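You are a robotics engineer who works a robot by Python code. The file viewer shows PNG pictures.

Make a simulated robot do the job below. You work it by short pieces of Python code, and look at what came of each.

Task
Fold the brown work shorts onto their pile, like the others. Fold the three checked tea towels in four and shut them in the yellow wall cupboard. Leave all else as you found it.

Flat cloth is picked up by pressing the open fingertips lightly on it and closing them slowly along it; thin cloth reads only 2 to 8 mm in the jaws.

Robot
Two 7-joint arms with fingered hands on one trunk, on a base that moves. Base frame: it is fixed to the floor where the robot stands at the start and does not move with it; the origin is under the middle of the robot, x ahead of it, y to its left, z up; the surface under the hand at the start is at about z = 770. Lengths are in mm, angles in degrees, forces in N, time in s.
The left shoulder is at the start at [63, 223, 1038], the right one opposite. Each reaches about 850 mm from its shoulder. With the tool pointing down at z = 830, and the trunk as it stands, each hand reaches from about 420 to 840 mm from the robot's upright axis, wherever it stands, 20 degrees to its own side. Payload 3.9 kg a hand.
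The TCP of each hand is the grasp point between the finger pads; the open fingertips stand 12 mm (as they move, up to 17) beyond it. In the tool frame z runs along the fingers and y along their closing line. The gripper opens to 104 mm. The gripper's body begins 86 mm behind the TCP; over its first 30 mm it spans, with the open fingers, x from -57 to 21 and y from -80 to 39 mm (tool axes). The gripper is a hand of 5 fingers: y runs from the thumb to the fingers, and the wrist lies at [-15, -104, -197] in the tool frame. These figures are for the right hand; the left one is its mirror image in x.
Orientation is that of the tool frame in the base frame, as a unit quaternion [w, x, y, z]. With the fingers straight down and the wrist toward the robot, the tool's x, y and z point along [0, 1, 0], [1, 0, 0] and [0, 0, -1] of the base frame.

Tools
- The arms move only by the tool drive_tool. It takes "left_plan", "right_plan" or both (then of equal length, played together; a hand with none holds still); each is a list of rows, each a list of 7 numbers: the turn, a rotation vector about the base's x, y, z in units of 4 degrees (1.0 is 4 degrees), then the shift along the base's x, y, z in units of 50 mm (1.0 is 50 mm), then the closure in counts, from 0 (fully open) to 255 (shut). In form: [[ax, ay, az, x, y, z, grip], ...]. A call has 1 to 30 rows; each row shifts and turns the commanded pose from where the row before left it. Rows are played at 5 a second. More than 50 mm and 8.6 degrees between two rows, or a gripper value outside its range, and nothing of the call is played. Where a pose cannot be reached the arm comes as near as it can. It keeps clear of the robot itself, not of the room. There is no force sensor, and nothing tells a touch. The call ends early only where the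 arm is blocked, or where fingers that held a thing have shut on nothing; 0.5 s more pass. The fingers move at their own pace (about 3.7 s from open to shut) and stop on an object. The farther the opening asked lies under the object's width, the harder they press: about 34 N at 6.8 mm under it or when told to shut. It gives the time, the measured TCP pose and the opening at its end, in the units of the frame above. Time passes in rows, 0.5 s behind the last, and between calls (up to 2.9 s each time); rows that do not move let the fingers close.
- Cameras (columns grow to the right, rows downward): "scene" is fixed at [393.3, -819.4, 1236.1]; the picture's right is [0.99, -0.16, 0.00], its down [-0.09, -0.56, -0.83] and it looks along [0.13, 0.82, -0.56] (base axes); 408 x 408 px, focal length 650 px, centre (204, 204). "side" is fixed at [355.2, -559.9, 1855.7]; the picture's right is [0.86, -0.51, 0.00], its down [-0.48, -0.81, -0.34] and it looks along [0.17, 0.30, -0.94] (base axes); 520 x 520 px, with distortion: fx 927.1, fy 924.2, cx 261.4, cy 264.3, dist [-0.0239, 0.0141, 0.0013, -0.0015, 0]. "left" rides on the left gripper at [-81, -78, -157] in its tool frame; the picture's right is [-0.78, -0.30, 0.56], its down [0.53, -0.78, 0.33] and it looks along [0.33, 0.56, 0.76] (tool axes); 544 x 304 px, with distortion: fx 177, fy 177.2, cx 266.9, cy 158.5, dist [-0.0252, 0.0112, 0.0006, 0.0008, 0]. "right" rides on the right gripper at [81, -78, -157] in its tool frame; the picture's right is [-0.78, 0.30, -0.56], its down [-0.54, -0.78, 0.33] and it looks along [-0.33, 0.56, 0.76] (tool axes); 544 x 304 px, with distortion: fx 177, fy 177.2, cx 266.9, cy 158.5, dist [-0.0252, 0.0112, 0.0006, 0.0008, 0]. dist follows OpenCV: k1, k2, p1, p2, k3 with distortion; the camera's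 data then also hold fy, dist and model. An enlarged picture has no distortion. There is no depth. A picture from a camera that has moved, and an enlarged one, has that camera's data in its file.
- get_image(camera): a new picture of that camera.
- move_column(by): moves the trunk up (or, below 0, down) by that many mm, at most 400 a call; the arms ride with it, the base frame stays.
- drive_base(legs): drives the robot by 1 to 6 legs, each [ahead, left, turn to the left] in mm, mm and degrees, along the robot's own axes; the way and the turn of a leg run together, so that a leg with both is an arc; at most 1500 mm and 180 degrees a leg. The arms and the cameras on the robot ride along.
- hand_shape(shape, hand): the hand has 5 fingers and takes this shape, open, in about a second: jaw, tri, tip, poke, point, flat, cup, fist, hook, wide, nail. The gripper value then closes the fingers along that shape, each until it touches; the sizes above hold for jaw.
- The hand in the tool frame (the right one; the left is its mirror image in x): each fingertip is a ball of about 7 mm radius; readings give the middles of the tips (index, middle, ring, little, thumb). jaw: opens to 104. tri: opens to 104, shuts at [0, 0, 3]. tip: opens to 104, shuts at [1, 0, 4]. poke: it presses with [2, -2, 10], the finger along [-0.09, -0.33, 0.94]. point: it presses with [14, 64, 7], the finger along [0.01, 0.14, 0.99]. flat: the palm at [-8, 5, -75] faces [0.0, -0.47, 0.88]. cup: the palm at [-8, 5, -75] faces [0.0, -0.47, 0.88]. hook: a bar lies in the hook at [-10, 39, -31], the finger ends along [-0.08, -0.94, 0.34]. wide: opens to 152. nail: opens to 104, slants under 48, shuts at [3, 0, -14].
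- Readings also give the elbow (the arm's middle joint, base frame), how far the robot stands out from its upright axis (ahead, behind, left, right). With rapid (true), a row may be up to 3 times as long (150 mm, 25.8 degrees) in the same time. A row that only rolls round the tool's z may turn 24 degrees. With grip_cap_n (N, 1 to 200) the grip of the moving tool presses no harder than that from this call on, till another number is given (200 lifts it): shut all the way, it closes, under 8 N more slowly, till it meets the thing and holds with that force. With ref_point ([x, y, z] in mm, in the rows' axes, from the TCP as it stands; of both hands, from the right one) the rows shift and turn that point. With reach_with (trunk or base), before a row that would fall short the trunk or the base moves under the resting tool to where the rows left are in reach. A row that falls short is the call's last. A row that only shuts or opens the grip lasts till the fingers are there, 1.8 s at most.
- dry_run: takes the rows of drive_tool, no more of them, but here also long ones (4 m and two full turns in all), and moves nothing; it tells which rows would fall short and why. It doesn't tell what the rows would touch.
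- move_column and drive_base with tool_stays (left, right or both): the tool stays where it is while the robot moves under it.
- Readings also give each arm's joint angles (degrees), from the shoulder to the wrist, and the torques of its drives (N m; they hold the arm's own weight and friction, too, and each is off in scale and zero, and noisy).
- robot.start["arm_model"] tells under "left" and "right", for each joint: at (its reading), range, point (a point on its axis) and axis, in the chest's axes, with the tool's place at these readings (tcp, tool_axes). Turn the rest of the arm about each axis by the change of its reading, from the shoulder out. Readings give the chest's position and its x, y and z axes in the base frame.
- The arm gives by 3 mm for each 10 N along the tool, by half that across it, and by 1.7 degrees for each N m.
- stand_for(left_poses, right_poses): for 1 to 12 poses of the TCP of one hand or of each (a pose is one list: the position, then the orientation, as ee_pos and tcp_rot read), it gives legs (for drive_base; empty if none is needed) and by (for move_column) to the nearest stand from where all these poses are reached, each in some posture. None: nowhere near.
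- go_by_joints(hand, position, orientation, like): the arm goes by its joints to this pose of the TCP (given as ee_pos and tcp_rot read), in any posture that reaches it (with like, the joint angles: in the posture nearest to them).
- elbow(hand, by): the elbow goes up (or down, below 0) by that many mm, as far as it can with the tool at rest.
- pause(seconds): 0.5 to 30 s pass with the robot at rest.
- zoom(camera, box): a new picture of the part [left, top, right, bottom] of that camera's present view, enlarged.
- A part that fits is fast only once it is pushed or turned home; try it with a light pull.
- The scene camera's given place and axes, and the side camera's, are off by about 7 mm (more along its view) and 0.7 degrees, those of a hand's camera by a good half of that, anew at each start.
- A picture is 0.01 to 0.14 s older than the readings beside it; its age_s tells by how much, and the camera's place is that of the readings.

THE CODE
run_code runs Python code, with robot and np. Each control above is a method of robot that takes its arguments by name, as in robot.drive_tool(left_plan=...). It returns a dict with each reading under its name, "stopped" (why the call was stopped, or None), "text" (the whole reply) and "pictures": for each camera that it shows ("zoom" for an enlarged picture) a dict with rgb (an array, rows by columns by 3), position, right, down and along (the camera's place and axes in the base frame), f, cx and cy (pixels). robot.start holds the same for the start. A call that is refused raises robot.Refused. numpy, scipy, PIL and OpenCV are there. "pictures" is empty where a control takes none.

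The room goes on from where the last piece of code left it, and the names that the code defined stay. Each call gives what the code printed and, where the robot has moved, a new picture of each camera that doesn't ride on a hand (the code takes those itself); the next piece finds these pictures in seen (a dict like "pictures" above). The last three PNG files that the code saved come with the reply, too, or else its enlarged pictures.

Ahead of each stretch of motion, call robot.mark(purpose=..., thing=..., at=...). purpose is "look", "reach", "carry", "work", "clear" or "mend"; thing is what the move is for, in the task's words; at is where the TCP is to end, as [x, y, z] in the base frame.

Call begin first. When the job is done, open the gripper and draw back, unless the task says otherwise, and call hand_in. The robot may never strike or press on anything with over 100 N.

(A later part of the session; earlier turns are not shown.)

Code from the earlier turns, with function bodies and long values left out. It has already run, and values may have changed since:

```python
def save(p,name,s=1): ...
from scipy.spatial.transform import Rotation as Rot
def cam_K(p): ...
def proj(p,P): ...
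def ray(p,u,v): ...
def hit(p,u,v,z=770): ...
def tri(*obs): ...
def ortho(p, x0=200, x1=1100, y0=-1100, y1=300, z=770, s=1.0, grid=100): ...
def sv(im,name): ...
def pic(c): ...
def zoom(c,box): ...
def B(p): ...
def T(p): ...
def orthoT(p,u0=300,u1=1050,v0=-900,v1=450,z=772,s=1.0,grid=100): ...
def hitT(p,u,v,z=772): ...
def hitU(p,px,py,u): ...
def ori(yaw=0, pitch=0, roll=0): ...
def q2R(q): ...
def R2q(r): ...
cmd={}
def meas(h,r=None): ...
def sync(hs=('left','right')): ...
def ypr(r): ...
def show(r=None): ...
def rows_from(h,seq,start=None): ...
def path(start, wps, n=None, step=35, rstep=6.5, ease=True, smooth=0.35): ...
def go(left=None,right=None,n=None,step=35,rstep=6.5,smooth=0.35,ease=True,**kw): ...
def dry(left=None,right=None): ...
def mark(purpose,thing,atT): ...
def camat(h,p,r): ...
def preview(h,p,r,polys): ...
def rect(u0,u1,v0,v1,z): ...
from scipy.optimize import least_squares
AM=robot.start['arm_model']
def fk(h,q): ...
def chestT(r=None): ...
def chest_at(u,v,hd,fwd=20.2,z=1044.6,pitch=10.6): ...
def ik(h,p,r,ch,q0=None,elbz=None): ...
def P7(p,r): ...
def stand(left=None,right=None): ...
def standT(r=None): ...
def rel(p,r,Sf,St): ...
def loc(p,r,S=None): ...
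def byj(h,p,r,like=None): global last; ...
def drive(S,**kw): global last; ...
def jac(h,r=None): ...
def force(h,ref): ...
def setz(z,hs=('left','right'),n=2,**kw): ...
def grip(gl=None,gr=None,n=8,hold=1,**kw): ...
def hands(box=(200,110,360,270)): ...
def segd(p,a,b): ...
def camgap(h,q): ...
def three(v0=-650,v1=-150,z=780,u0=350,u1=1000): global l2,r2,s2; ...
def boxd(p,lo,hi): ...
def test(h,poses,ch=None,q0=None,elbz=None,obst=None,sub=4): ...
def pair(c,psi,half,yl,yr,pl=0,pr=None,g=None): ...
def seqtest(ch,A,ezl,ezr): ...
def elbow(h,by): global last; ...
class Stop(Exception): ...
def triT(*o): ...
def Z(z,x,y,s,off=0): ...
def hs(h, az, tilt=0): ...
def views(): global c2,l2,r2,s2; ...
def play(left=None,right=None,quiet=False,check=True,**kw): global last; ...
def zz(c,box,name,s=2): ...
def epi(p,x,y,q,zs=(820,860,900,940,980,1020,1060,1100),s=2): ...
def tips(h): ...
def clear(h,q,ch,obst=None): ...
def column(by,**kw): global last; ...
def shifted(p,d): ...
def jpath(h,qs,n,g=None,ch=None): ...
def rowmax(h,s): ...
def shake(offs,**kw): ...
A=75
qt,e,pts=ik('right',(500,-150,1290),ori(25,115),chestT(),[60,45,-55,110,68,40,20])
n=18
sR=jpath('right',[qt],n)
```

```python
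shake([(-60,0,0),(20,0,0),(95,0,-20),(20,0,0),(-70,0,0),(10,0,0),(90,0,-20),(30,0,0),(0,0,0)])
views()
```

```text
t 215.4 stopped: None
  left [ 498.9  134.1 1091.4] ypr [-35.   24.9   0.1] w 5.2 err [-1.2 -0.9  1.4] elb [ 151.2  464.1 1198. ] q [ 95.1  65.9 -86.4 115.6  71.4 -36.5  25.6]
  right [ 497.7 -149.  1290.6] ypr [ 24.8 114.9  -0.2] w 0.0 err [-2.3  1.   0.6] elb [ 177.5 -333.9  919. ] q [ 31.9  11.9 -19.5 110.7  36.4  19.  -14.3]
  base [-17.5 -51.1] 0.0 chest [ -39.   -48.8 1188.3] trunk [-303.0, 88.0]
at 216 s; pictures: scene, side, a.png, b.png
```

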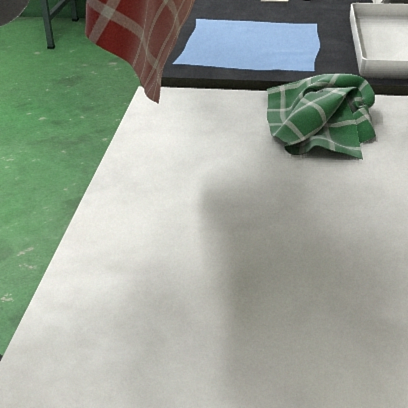

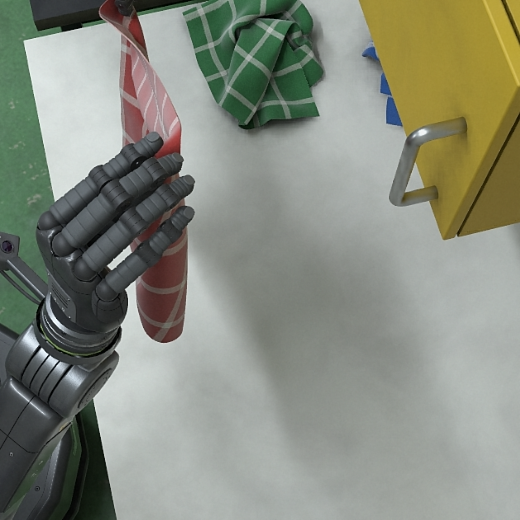

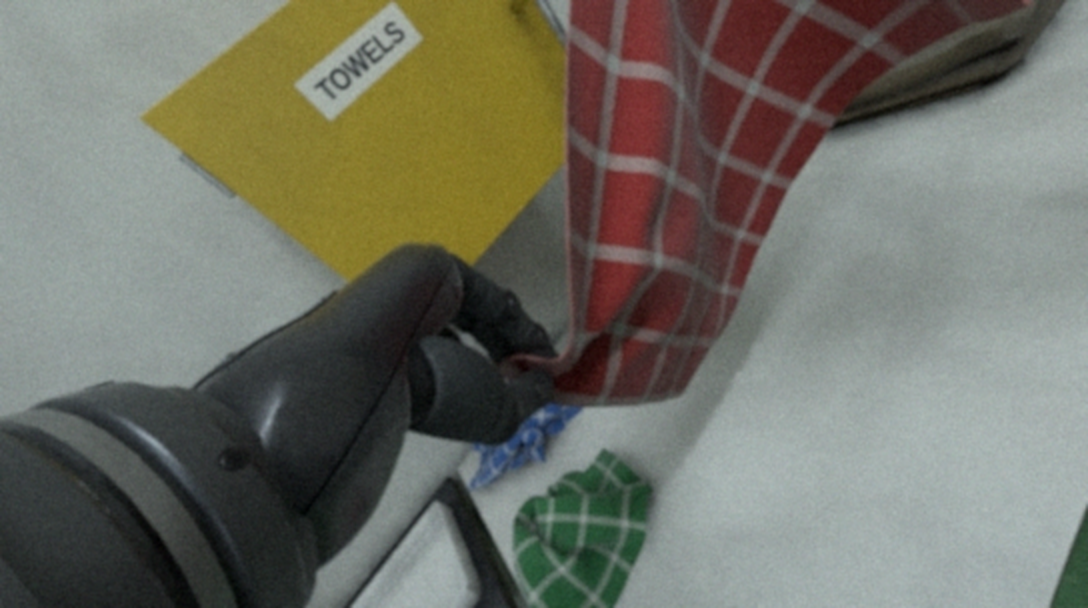

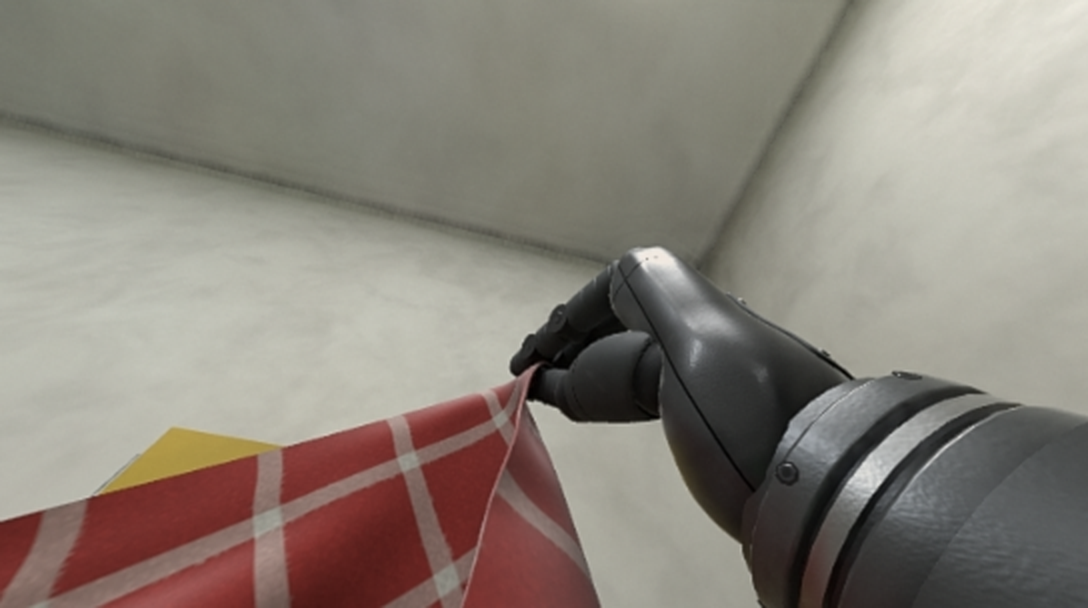

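```python
qt,e,pts=ik('right',(440,-280,1030),ori(40,48),chestT(),[45,55,-45,120,45,-30,20],elbz=1020); print(qt,e,pts[3],camgap('right',qt))
n=20
sR=jpath('right',[qt],n); sL=path(cmd['left'],[((440,80,1030),ori(-25,20),None)],n)
for a,b in list(zip(sR,sL))[::2]: print(a[0],ypr(a[1]),round(np.linalg.norm(a[0]-b[0])))
print(rowmax('right',sR))
test('left',[((440,80,1030),ori(-25,20)),((650,80,795),ori(-25,5))]); test('right',[((650,-283,800),ori(42,38))],q0=qt)
```

```text
[ -0.6  59.7   0.2 121.7 -83.2  22.1 146.8] 0.009960336638922871 [  13.5 -553.  1023. ] 107.32325088867823
[ 497.7 -155.1 1282.1] [ 25.8 114.3  -1.1] 348
[ 492.3 -164.4 1264.4] [ 27.9 112.2  -3.4] 345
[ 485.7 -173.2 1241.8] [ 30.8 108.5  -6.1] 339
[ 478.1 -181.9 1212.6] [ 34.8 102.4  -8.7] 332
[ 470.  -191.7 1176.7] [ 39.5  93.5 -10.1] 323
[ 462.2 -204.6 1137.8] [43.5 82.8 -9.5] 319
[ 455.1 -221.1 1101.3] [45.5 72.2 -7.2] 322
[ 449.2 -239.4 1071.9] [45.2 63.  -4.5] 331
[ 444.7 -256.8 1050.7] [43.6 55.9 -2.3] 343
[ 441.3 -272.5 1035.8] [41.3 50.4 -0.6] 354
(np.float64(5.4824589936815045), np.float64(21.089601066886615))
   l [ 440.   80. 1030.] e 0.0 q [ 87.  59. -86. 131.  40. -57.  62.] elb [ 187.  446. 1171.] cam 107 cup/table [228 292]
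   l [650.  80. 795.] e 0.0 q [ 72.  22. -92.  52.  71. -30.  13.] elb [ 293.  279. 1080.] cam 107 cup/table [154  66]
   r [ 650. -283.  800.] e 0.0 q [ 44.  20. -14.  37. -74.  49.  87.] elb [ 221. -380.  972.] cam 99 cup/table [237  43]
at 216 s; pictures: none, as the robot has not moved
```

```python
def ikn(h,p,r,ch=None,elbz=None,seed=(70,55,-65,115,45,-40,40)):
    ch=ch or chestT(); c,Rc=ch; pl=Rc.T@(np.asarray(p,float)-c); Rl=Rc.T@r.as_matrix()
    rg=np.array(AM[h]['range'],float); rg[5,1]=0; q0=np.array(seed,float)
    def f(q):
        t,Rm,pts=fk(h,q); e=[t-pl,Rot.from_matrix(Rm@Rl.T).as_rotvec(degrees=True)*3,(q-q0)*0.005]
        if elbz is not None: e.append([((Rc@pts[3]+c)[2]-elbz)*0.02])
        return np.concatenate(e)
    s=least_squares(f,q0,bounds=(rg[:,0]+2,rg[:,1]-2)); t,Rm,pts=fk(h,s.x)
    print('  ikn',h,np.round(s.x),'e',round(np.linalg.norm(f(s.x)[:6]),1),'elb',np.round(Rc@pts[3]+c),'cam',round(camgap(h,s.x)),clear(h,s.x,ch))
    return s.x
qt=ikn('right',(450,-280,1030),ori(40,42),elbz=1120)
n=20
sR=jpath('right',[qt],n); sL=path(cmd['left'],[((450,80,1030),ori(-25,20),None)],n)
for a,b in list(zip(sR,sL))[::2]: print(a[0],ypr(a[1]),round(np.linalg.norm(a[0]-b[0])))
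print(rowmax('right',sR))
test('right',[((550,-283,900),ori(42,38)),((650,-283,800),ori(42,36))],q0=qt)
```

```text
ikn right [ 21.  78. -29. 121.  99. -10. -23.] e 0.0 elb [  43. -588. 1120.] cam 107 (283, 235)
[ 503.2 -152.7 1281.1] [ 25.6 112.8  -0.6] 345
[ 509.2 -158.6 1261.4] [ 26.9 107.9  -1.9] 339
[ 514.4 -166.3 1237.2] [ 28.6 101.9  -3.2] 332
[ 517.6 -176.6 1207.1] [30.7 94.2 -4.4] 326
[ 517.1 -190.2 1172.2] [33.1 85.2 -5.2] 323
[ 511.2 -206.7 1135.7] [35.5 75.4 -5.2] 323
[ 500.3 -225.1 1101.9] [37.5 65.9 -4.5] 328
[ 486.2 -243.1 1074. ] [38.8 57.4 -3.4] 336
[ 471.5 -259.2 1052.8] [39.6 50.5 -2. ] 346
[ 457.2 -273.3 1036.8] [39.9 44.7 -0.7] 355
(np.float64(4.951695597904799), np.float64(20.440758071429702))
   r [ 550. -283.  900.] e 0.0 q [ 28.  48. -30.  88. 108. -29. -57.] elb [ 116. -508.  994.] cam 107 cup/table [236 109]
   r [ 650. -283.  800.] e 0.0 q [ 45.  24. -26.  38. 114. -45. -91.] elb [ 221. -395.  981.] cam 102 cup/table [233  45]
at 216 s; pictures: none, as the robot has not moved
```

```python
qt=ikn('right',(425,-280,1020),ori(36,32),elbz=1130)
n=20
sR=jpath('right',[qt],n); sL=path(cmd['left'],[((425,80,1020),ori(-28,15),None)],n)
print(max(np.linalg.norm(a[0]-b[0]) for a,b in zip(sR,sL)),rowmax('right',sR))
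mark('work','red tea towel: lay it flat',(650,-283,800))
play(left=sL,right=sR)
views()
```

```text
ikn right [ 20.  80. -25. 128.  65. -22.  15.] e 0.0 elb [  38. -591. 1133.] cam 107 (294, 248)
360.00466147920315 (np.float64(5.595048921777172), np.float64(21.505579964799605))
t 221.1 stopped: None
  left [ 425.9   79.2 1020.5] ypr [-28.1  15.1   0.3] w 5.2 err [ 0.9 -0.8  0.5] elb [ 184.   444.4 1179. ] q [ 88.4  59.3 -87.2 130.9  47.7 -55.9  56. ]
  right [ 425.3 -279.3 1019.7] ypr [36.  31.9  0.2] w 0.0 err [ 0.3  0.7 -0.3] elb [  39.5 -591.2 1118. ] q [ 17.6  77.3 -21.3 128.   65.  -25.3  13.3]
  base [-17.5 -51.1] 0.0 chest [ -39.9  -50.6 1189.5] trunk [-303.0, 88.0]
at 221 s; pictures: scene, side, a.png, b.png
```

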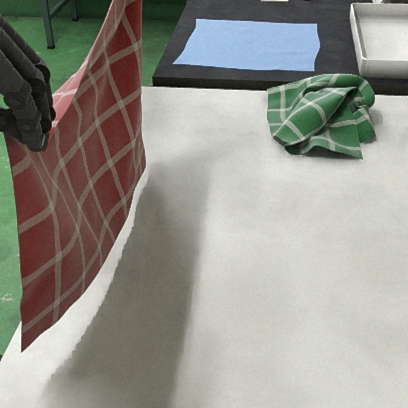

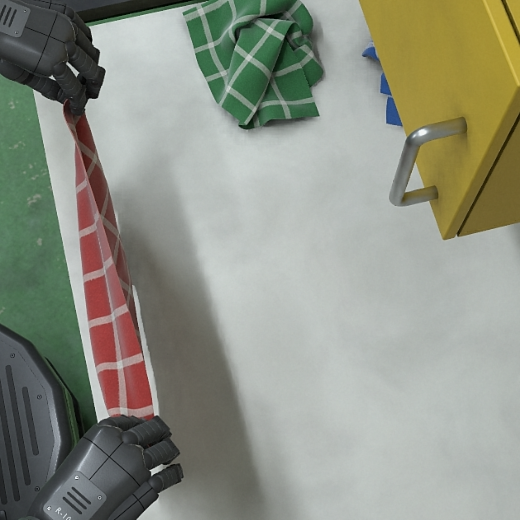

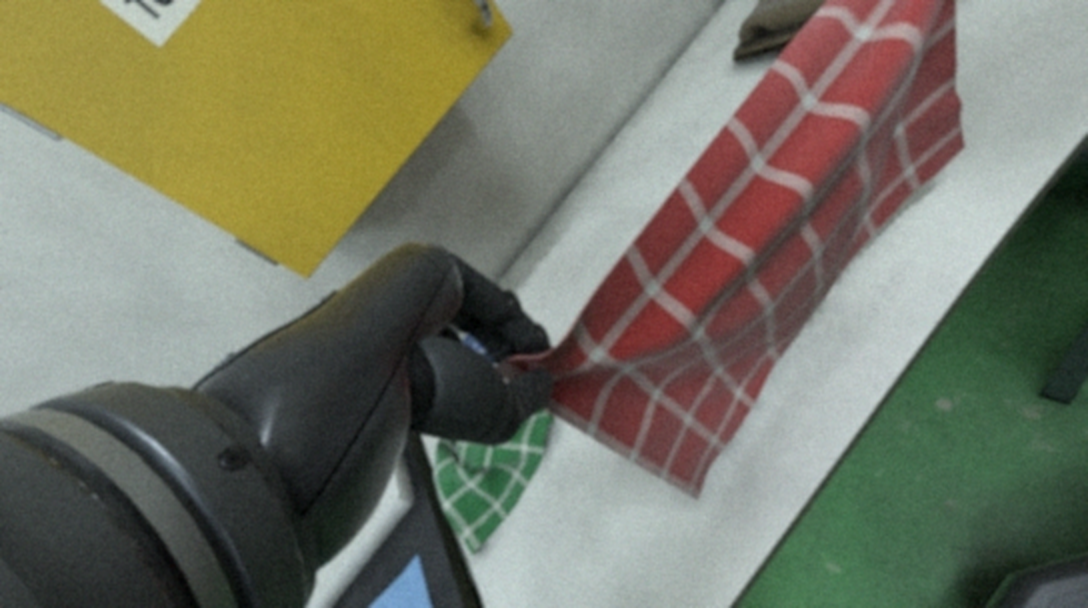

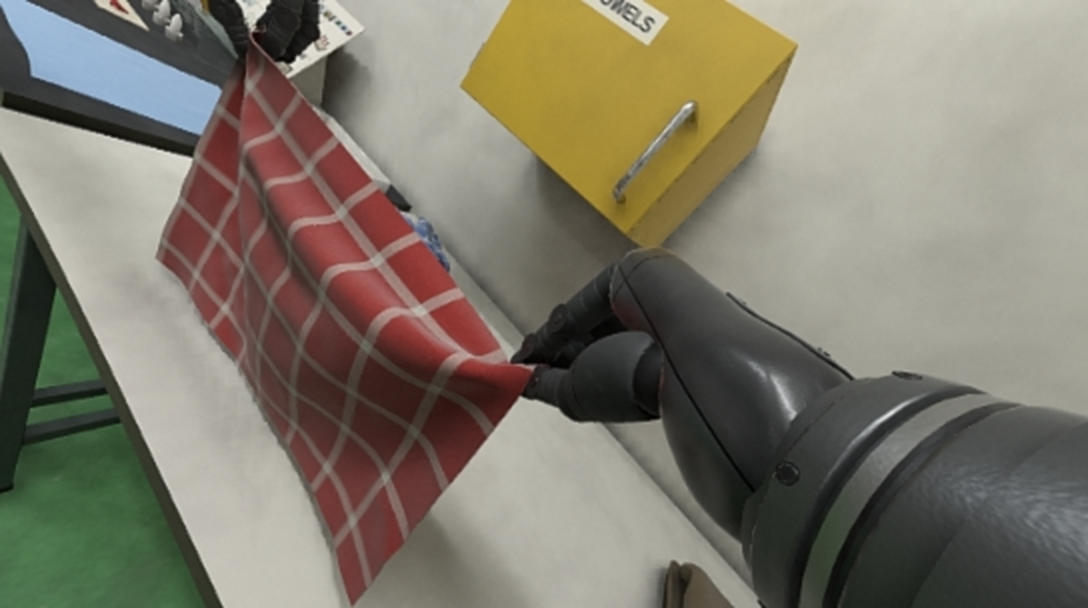

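```python
wL=[((460,83,1000),ori(-28,12),None),((570,83,895),ori(-28,6),None),((668,83,792),ori(-28,0),None)]
wR=[((460,-283,1000),ori(36,32),None),((570,-283,895),ori(38,32),None),((668,-283,794),ori(40,32),None)]
test('left',wL); test('right',wR)
go(left=wL,right=wR,step=28)
three(-400,200,774,350,800)
```

```text
l [ 460.   83. 1000.] e 0.0 q [ 88.  55. -89. 122.  51. -53.  51.] elb [ 202.  433. 1175.] cam 107 cup/table [238 268]
   l [570.  83. 895.] e 0.0 q [ 81.  40. -94.  88.  60. -41.  34.] elb [ 260.  368. 1139.] cam 107 cup/table [146 166]
   l [668.  83. 792.] e 0.0 q [ 72.  12. -85.  31.  87. -37. -13.] elb [ 304.  224. 1078.] cam 107 cup/table [124  65]
   r [ 460. -283. 1000.] e 0.0 q [ 24.  70. -27. 120.  70. -27.   3.] elb [  62. -576. 1084.] cam 107 cup/table [267 199]
   r [ 570. -283.  895.] e 0.0 q [ 34.  47. -35.  87.  89. -30. -38.] elb [ 137. -503. 1002.] cam 107 cup/table [216 117]
   r [ 668. -283.  794.] e 0.0 q [ 50.  20. -24.  30. 107. -44. -89.] elb [ 244. -376.  997.] cam 102 cup/table [217  44]
t 227.7 stopped: None
  left [670.   81.2 791.6] ypr [-27.9  -0.   -0.1] w 5.2 err [ 2.  -1.8 -0.4] elb [ 305.2  226.5 1083. ] q [ 72.4  12.9 -88.1  32.6  89.3 -36.2 -11.9]
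  right [ 668.9 -281.1  792.4] ypr [40.4 32.2  0.2] w 0.0 err [ 0.9  1.9 -1.6] elb [ 241.8 -379.8  996. ] q [ 49.7  20.6 -25.8  31.1 108.  -44.1 -88.8]
  base [-17.5 -51.1] 0.0 chest [ -37.   -50.6 1189.9] trunk [-303.0, 88.0]
at 228 s; pictures: scene, side, a.png, b.png, c.png
```

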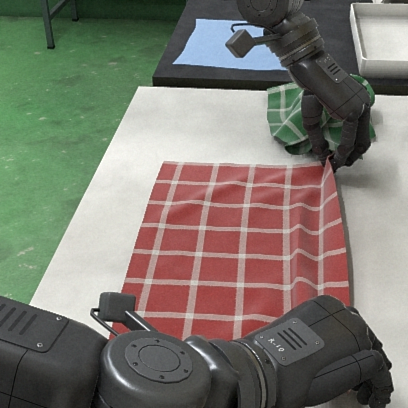

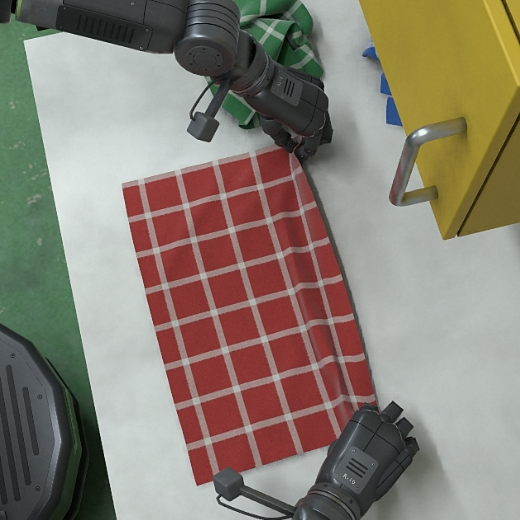

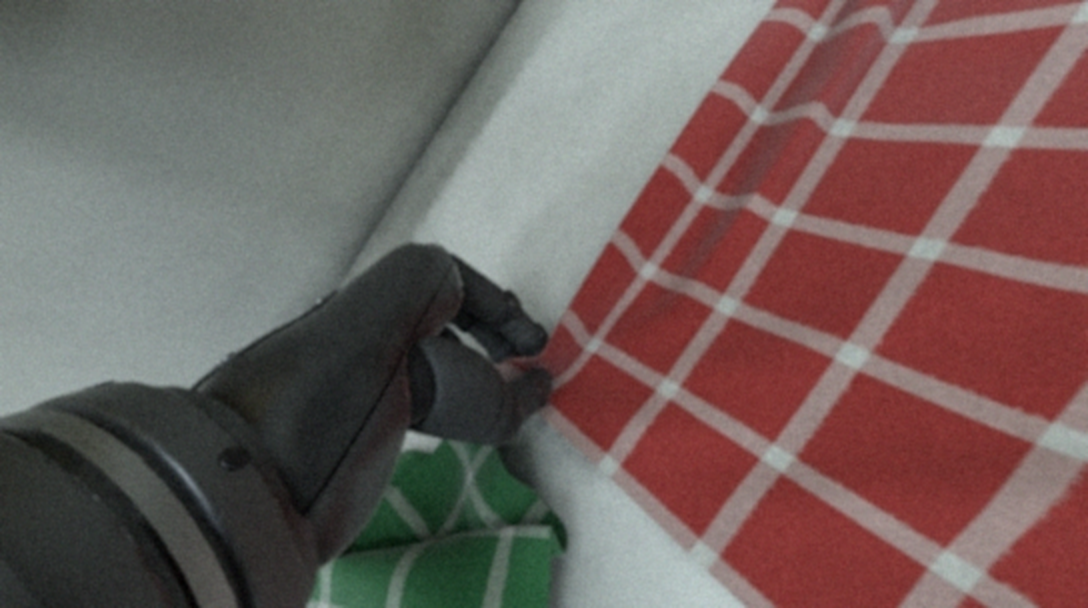

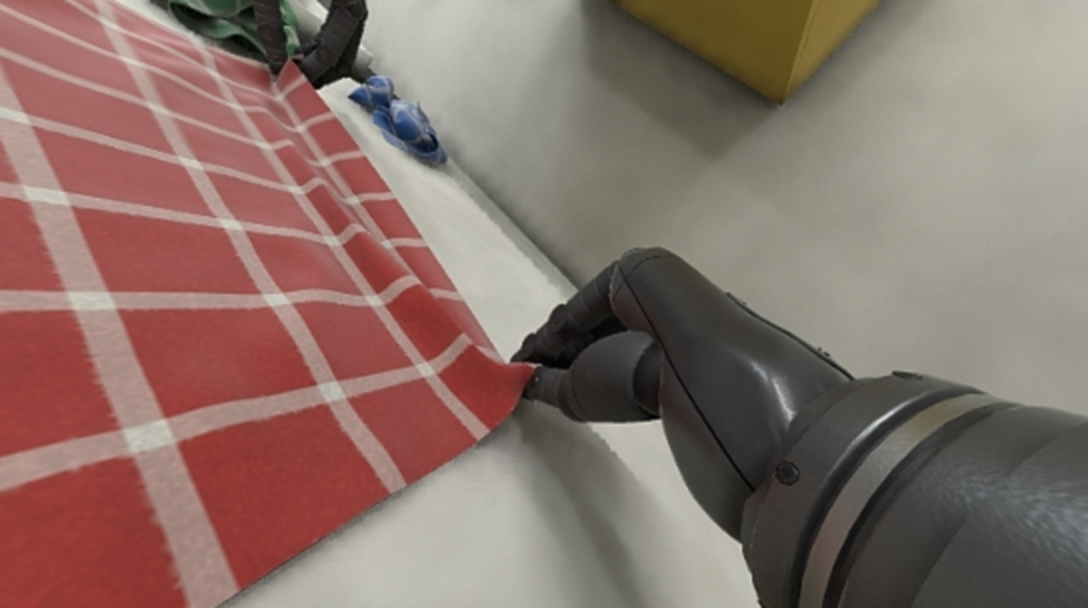

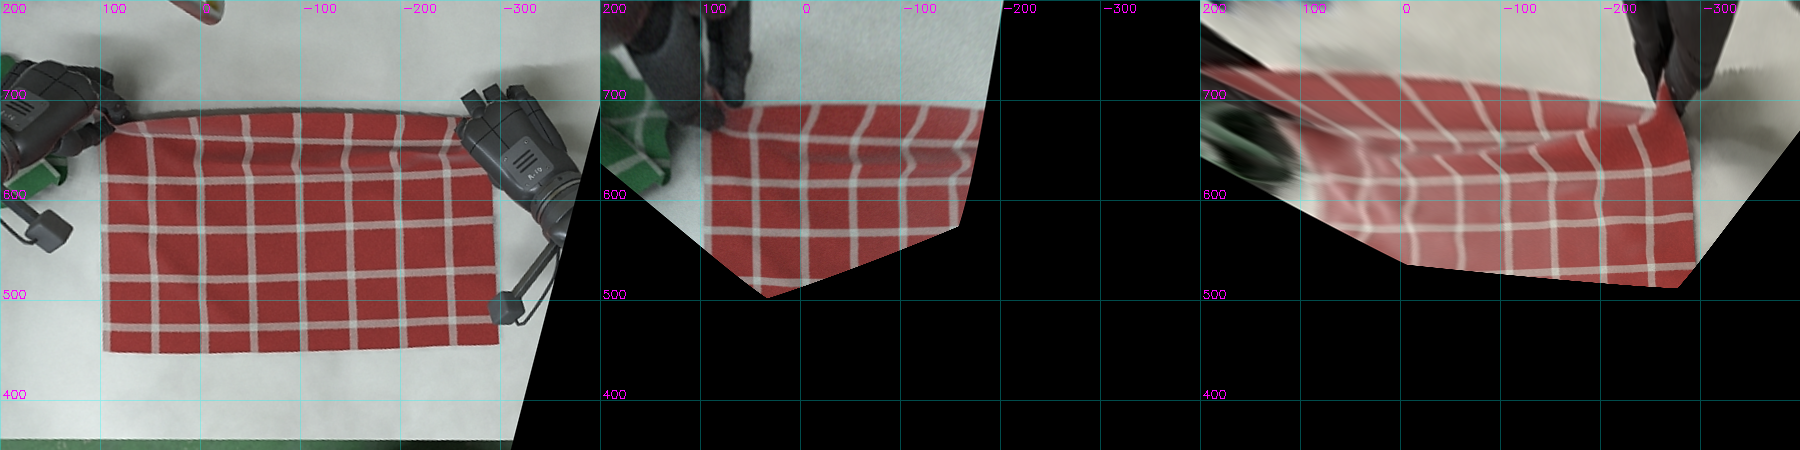

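```python
wL=[((635,83,855),ori(-28,5),None),((570,83,876),ori(-28,12),None),((510,83,848),ori(-28,18),None),((470,82,793),ori(-28,22),None)]
wR=[((640,-283,855),ori(40,28),None),((576,-283,876),ori(42,22),None),((516,-283,848),ori(45,16),None),((476,-284,793),ori(48,12),None)]
test('left',wL); test('right',wR)
mark('work','red tea towel: first fold',(476,-284,793))
go(left=wL,right=wR,step=22)
three(-400,200,776,350,800)
```

```text
l [635.  83. 855.] e 0.0 q [ 78.  29. -93.  65.  72. -35.  16.] elb [ 290.  315. 1117.] cam 107 cup/table [121  81]
   l [570.  83. 876.] e 0.0 q [ 74.  42. -89.  91.  47. -36.  39.] elb [ 246.  379. 1108.] cam 107 cup/table [130 131]
   l [510.  83. 848.] e 0.0 q [ 59.  49. -82. 105.  23. -36.  54.] elb [ 198.  408. 1067.] cam 107 cup/table [184 111]
   l [470.  82. 793.] e 0.0 q [ 43.  50. -75. 106.   1. -32.  64.] elb [ 155.  411. 1020.] cam 107 cup/table [258  53]
   r [ 640. -283.  855.] e 0.0 q [ 45.  33. -36.  60.  96. -39. -57.] elb [ 207. -443.  999.] cam 104 cup/table [194  60]
   r [ 576. -283.  876.] e 0.0 q [ 42.  45. -40.  81.  86. -40. -36.] elb [ 169. -494. 1015.] cam 107 cup/table [197 116]
   r [ 516. -283.  848.] e 0.0 q [ 36.  51. -42.  91.  83. -41. -30.] elb [ 137. -518. 1020.] cam 107 cup/table [215 113]
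   r [ 476. -284.  793.] e 0.0 q [ 31.  52. -44.  92.  82. -39. -34.] elb [ 118. -522. 1011.] cam 107 cup/table [256  61]
t 231.2 stopped: None
  left [470.4  79.6 793. ] ypr [-28.2  21.9   0.1] w 5.2 err [ 0.4 -2.4  0. ] elb [ 161.7  409.9 1030. ] q [ 46.4  49.7 -79.8 105.9  -0.6 -31.6  67.7]
  right [ 476.9 -281.8  793.6] ypr [48.  12.3  0.1] w 0.0 err [0.9 2.2 0.6] elb [ 120.4 -525.2 1016. ] q [ 33.1  52.8 -47.5  91.6  83.4 -37.4 -33.4]
  base [-17.5 -51.1] 0.0 chest [ -39.7  -50.4 1189.3] trunk [-303.0, 88.0]
at 231 s; pictures: scene, side, a.png, b.png, c.png
```

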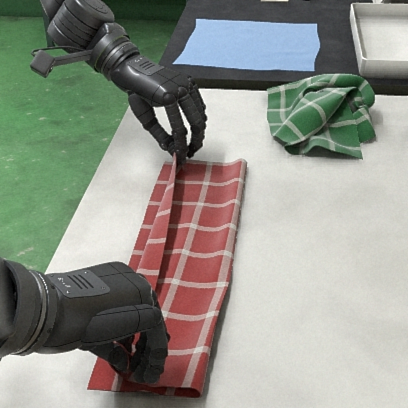

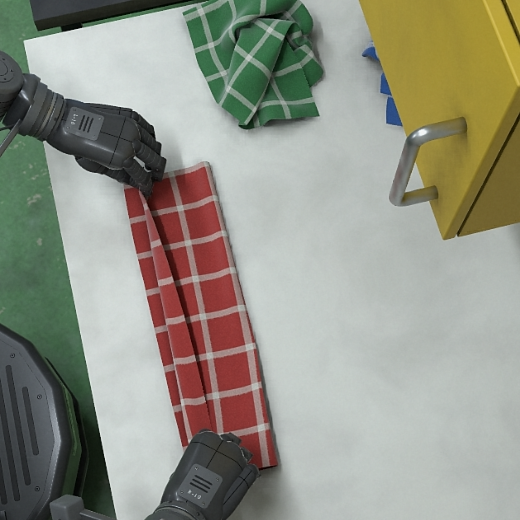

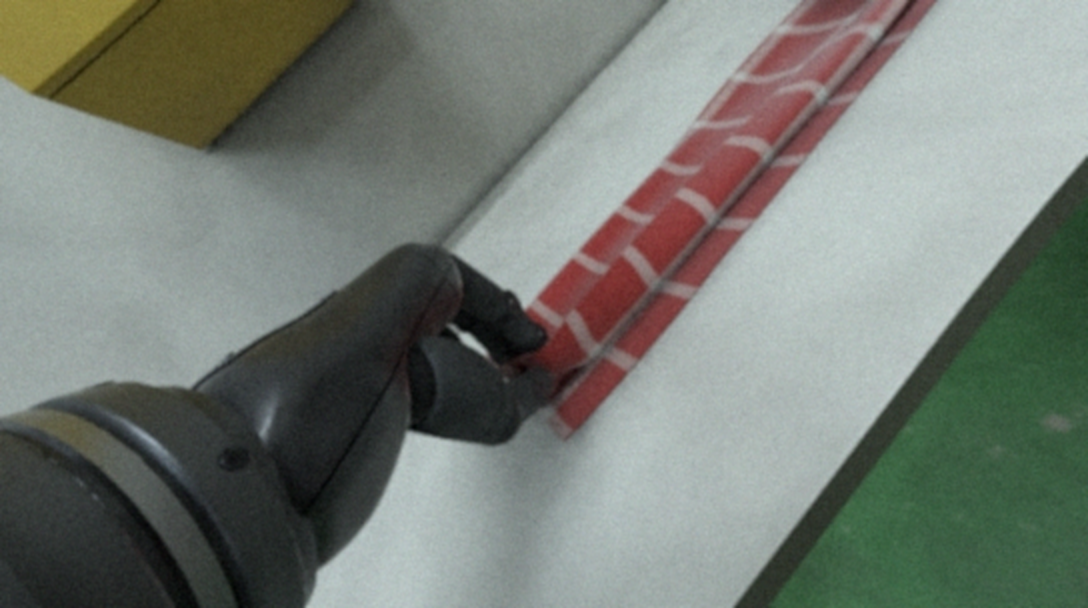

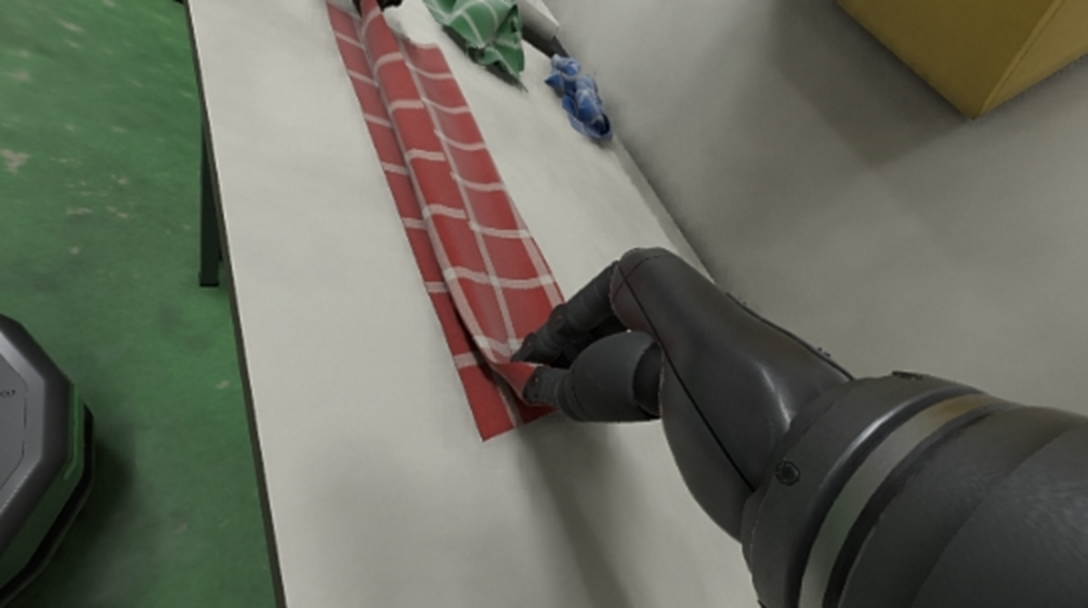

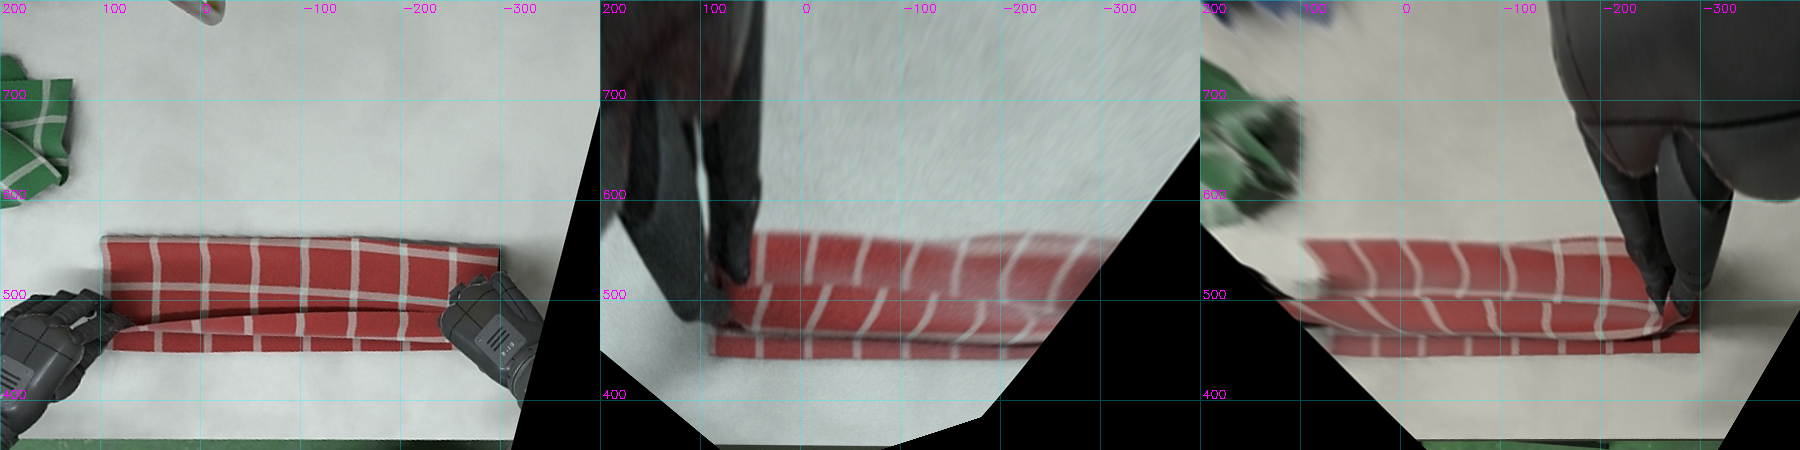

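```python
wL=[((520,83,850),ori(-28,18),None),((565,83,876),ori(-28,12),None),((520,83,840),ori(-28,18),None),((481,83,792),ori(-28,24),None)]
wR=[((530,-283,840),ori(48,12),None),((578,-283,862),ori(48,12),None),((545,-283,832),ori(48,12),None),((508,-284,792),ori(48,12),None)]
go(left=wL,right=wR,step=22)
three(-400,200,776,350,800)
zr=zz('right',[200,130,330,260],'a.png')
```

```text
t 234.3 stopped: None
  left [482.3  80.8 792.6] ypr [-28.3  24.    0.3] w 5.2 err [ 1.3 -2.2  0.6] elb [ 162.2  408.  1027. ] q [ 46.1  49.1 -79.3 103.6  -4.1 -29.2  70.1]
  right [ 508.2 -281.3  792.5] ypr [48.  12.2  0.2] w 0.0 err [0.2 2.7 0.5] elb [ 143.  -506.2 1006. ] q [ 36.4  47.8 -46.3  84.2  84.8 -40.9 -37.8]
  base [-17.5 -51.1] 0.0 chest [ -39.4  -50.3 1188.6] trunk [-303.0, 88.0]
at 234 s; pictures: scene, side, b.png, c.png, a.png
```

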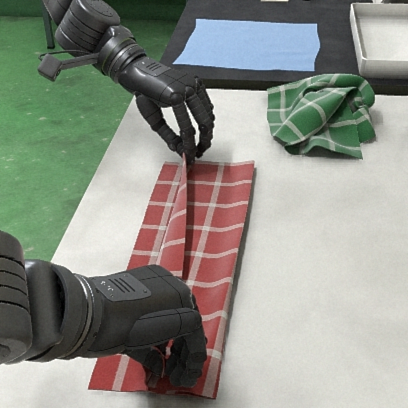

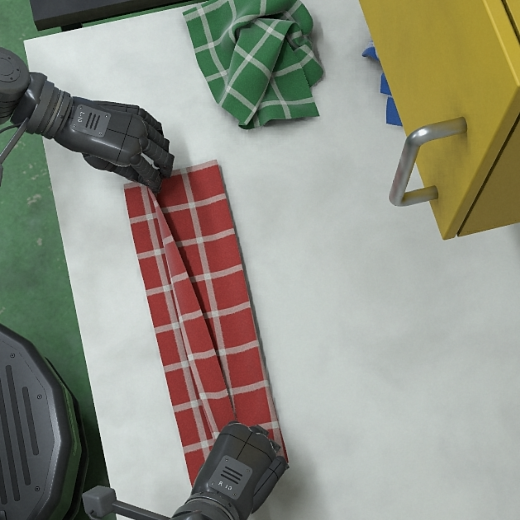

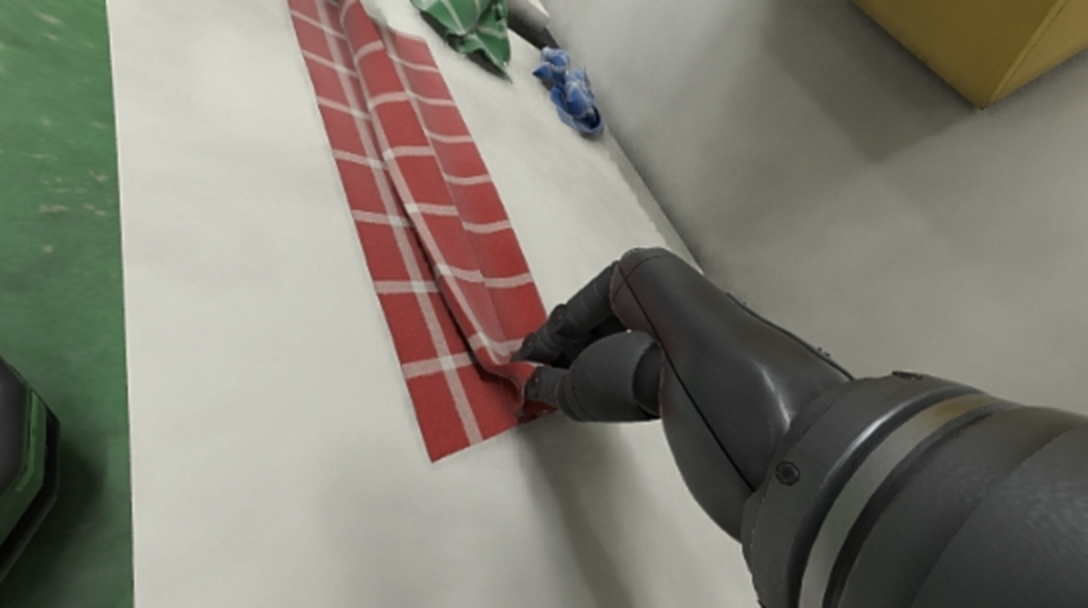

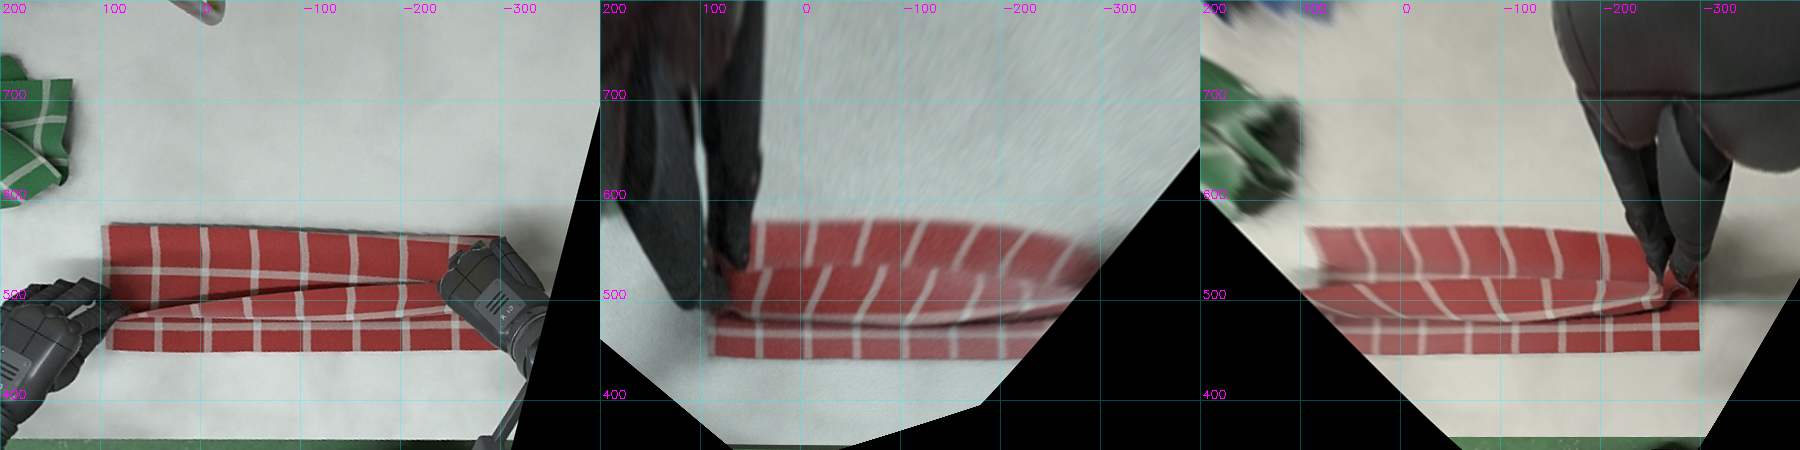

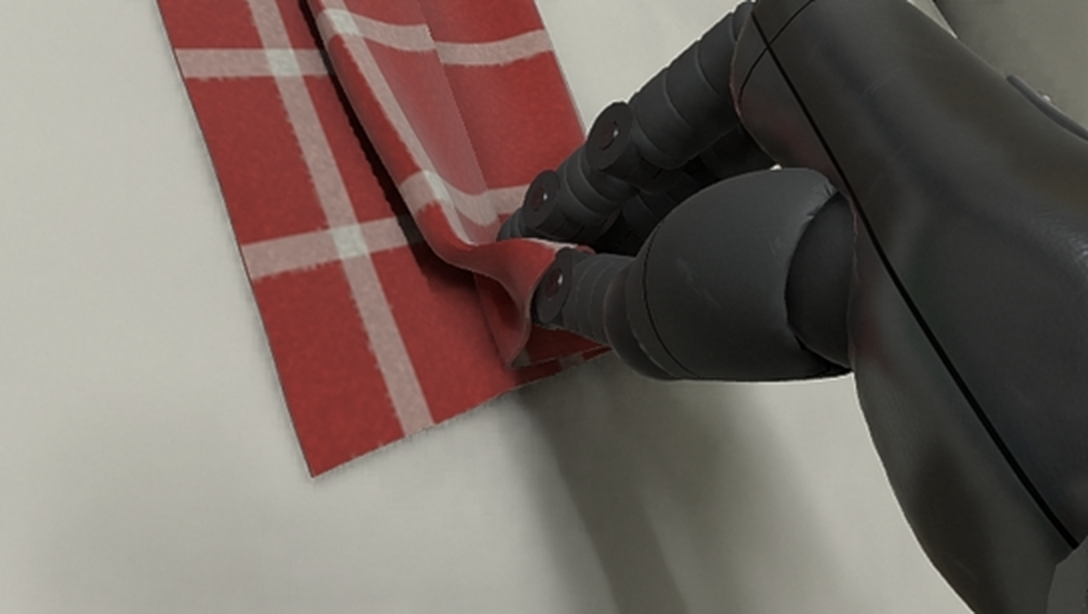

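```python
show()
three(-400,200,776,380,700)
s=pic('side'); c=pic('scene')
sv(np.hstack([s['rgb'],np.pad(c['rgb'],((0,112),(0,0),(0,0)))]),'a.png')
hands((150,80,400,300))
```

```text
t 234.3 stopped: None
  left [482.3  80.8 792.6] ypr [-28.3  24.    0.3] w 5.2 err [ 1.3 -2.2  0.6] elb [ 162.2  408.  1027. ] q [ 46.1  49.1 -79.3 103.6  -4.1 -29.2  70.1]
  right [ 508.2 -281.3  792.5] ypr [48.  12.2  0.2] w 0.0 err [0.2 2.7 0.5] elb [ 143.  -506.2 1006. ] q [ 36.4  47.8 -46.3  84.2  84.8 -40.9 -37.8]
  base [-17.5 -51.1] 0.0 chest [ -39.4  -50.3 1188.6] trunk [-303.0, 88.0]
at 234 s; pictures: c.png, a.png, h.png
```

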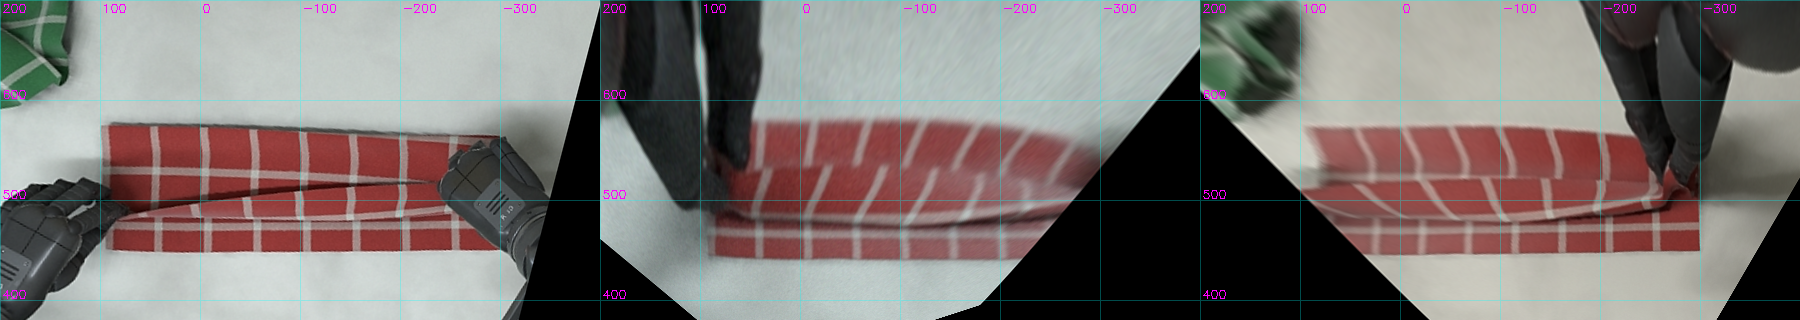

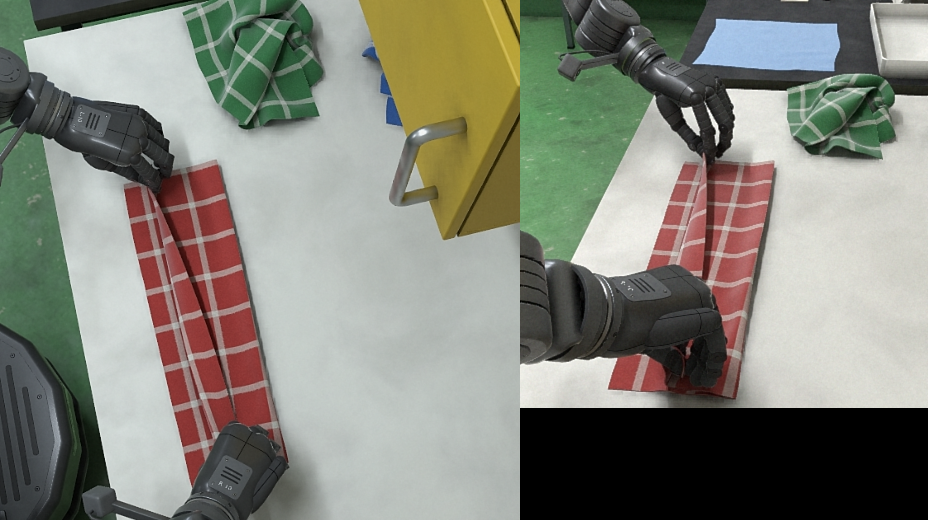

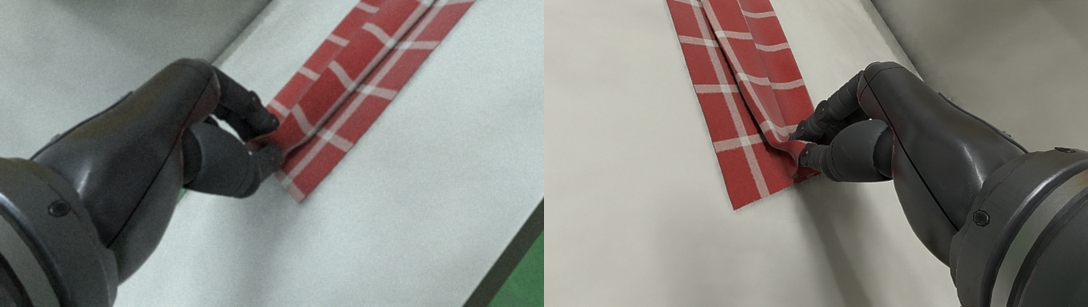

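```python
a=zoom('left',[230,90,350,210]); b=zoom('right',[170,90,290,210])
sv(np.hstack([a['rgb'],b['rgb']]),'h.png')
c=zoom('scene',[130,110,270,250]); d=zoom('scene',[80,250,240,408]); 
print(c['rgb'].shape,d['rgb'].shape)
import cv2
sv(np.hstack([cv2.resize(c['rgb'],(700,700)),cv2.resize(d['rgb'],(700,700))]),'a.png')
e=zoom('side',[100,140,320,520]); save(e,'b.png',2)
print(tips('left'),tips('right'))
```

```text
(408, 408, 3) (408, 408, 3)
[[486.7  70.2 791.8]
 [495.9  86.4 793.9]
 [498.2 102.1 793.6]
 [502.6 117.6 806.7]
 [481.8  81.9 792.3]] [[ 506.2 -271.1  788.4]
 [ 520.7 -285.5  788.3]
 [ 527.9 -300.   792.4]
 [ 538.5 -311.4  803.9]
 [ 509.6 -283.5  789. ]]
at 234 s; pictures: h.png, a.png, b.png
```

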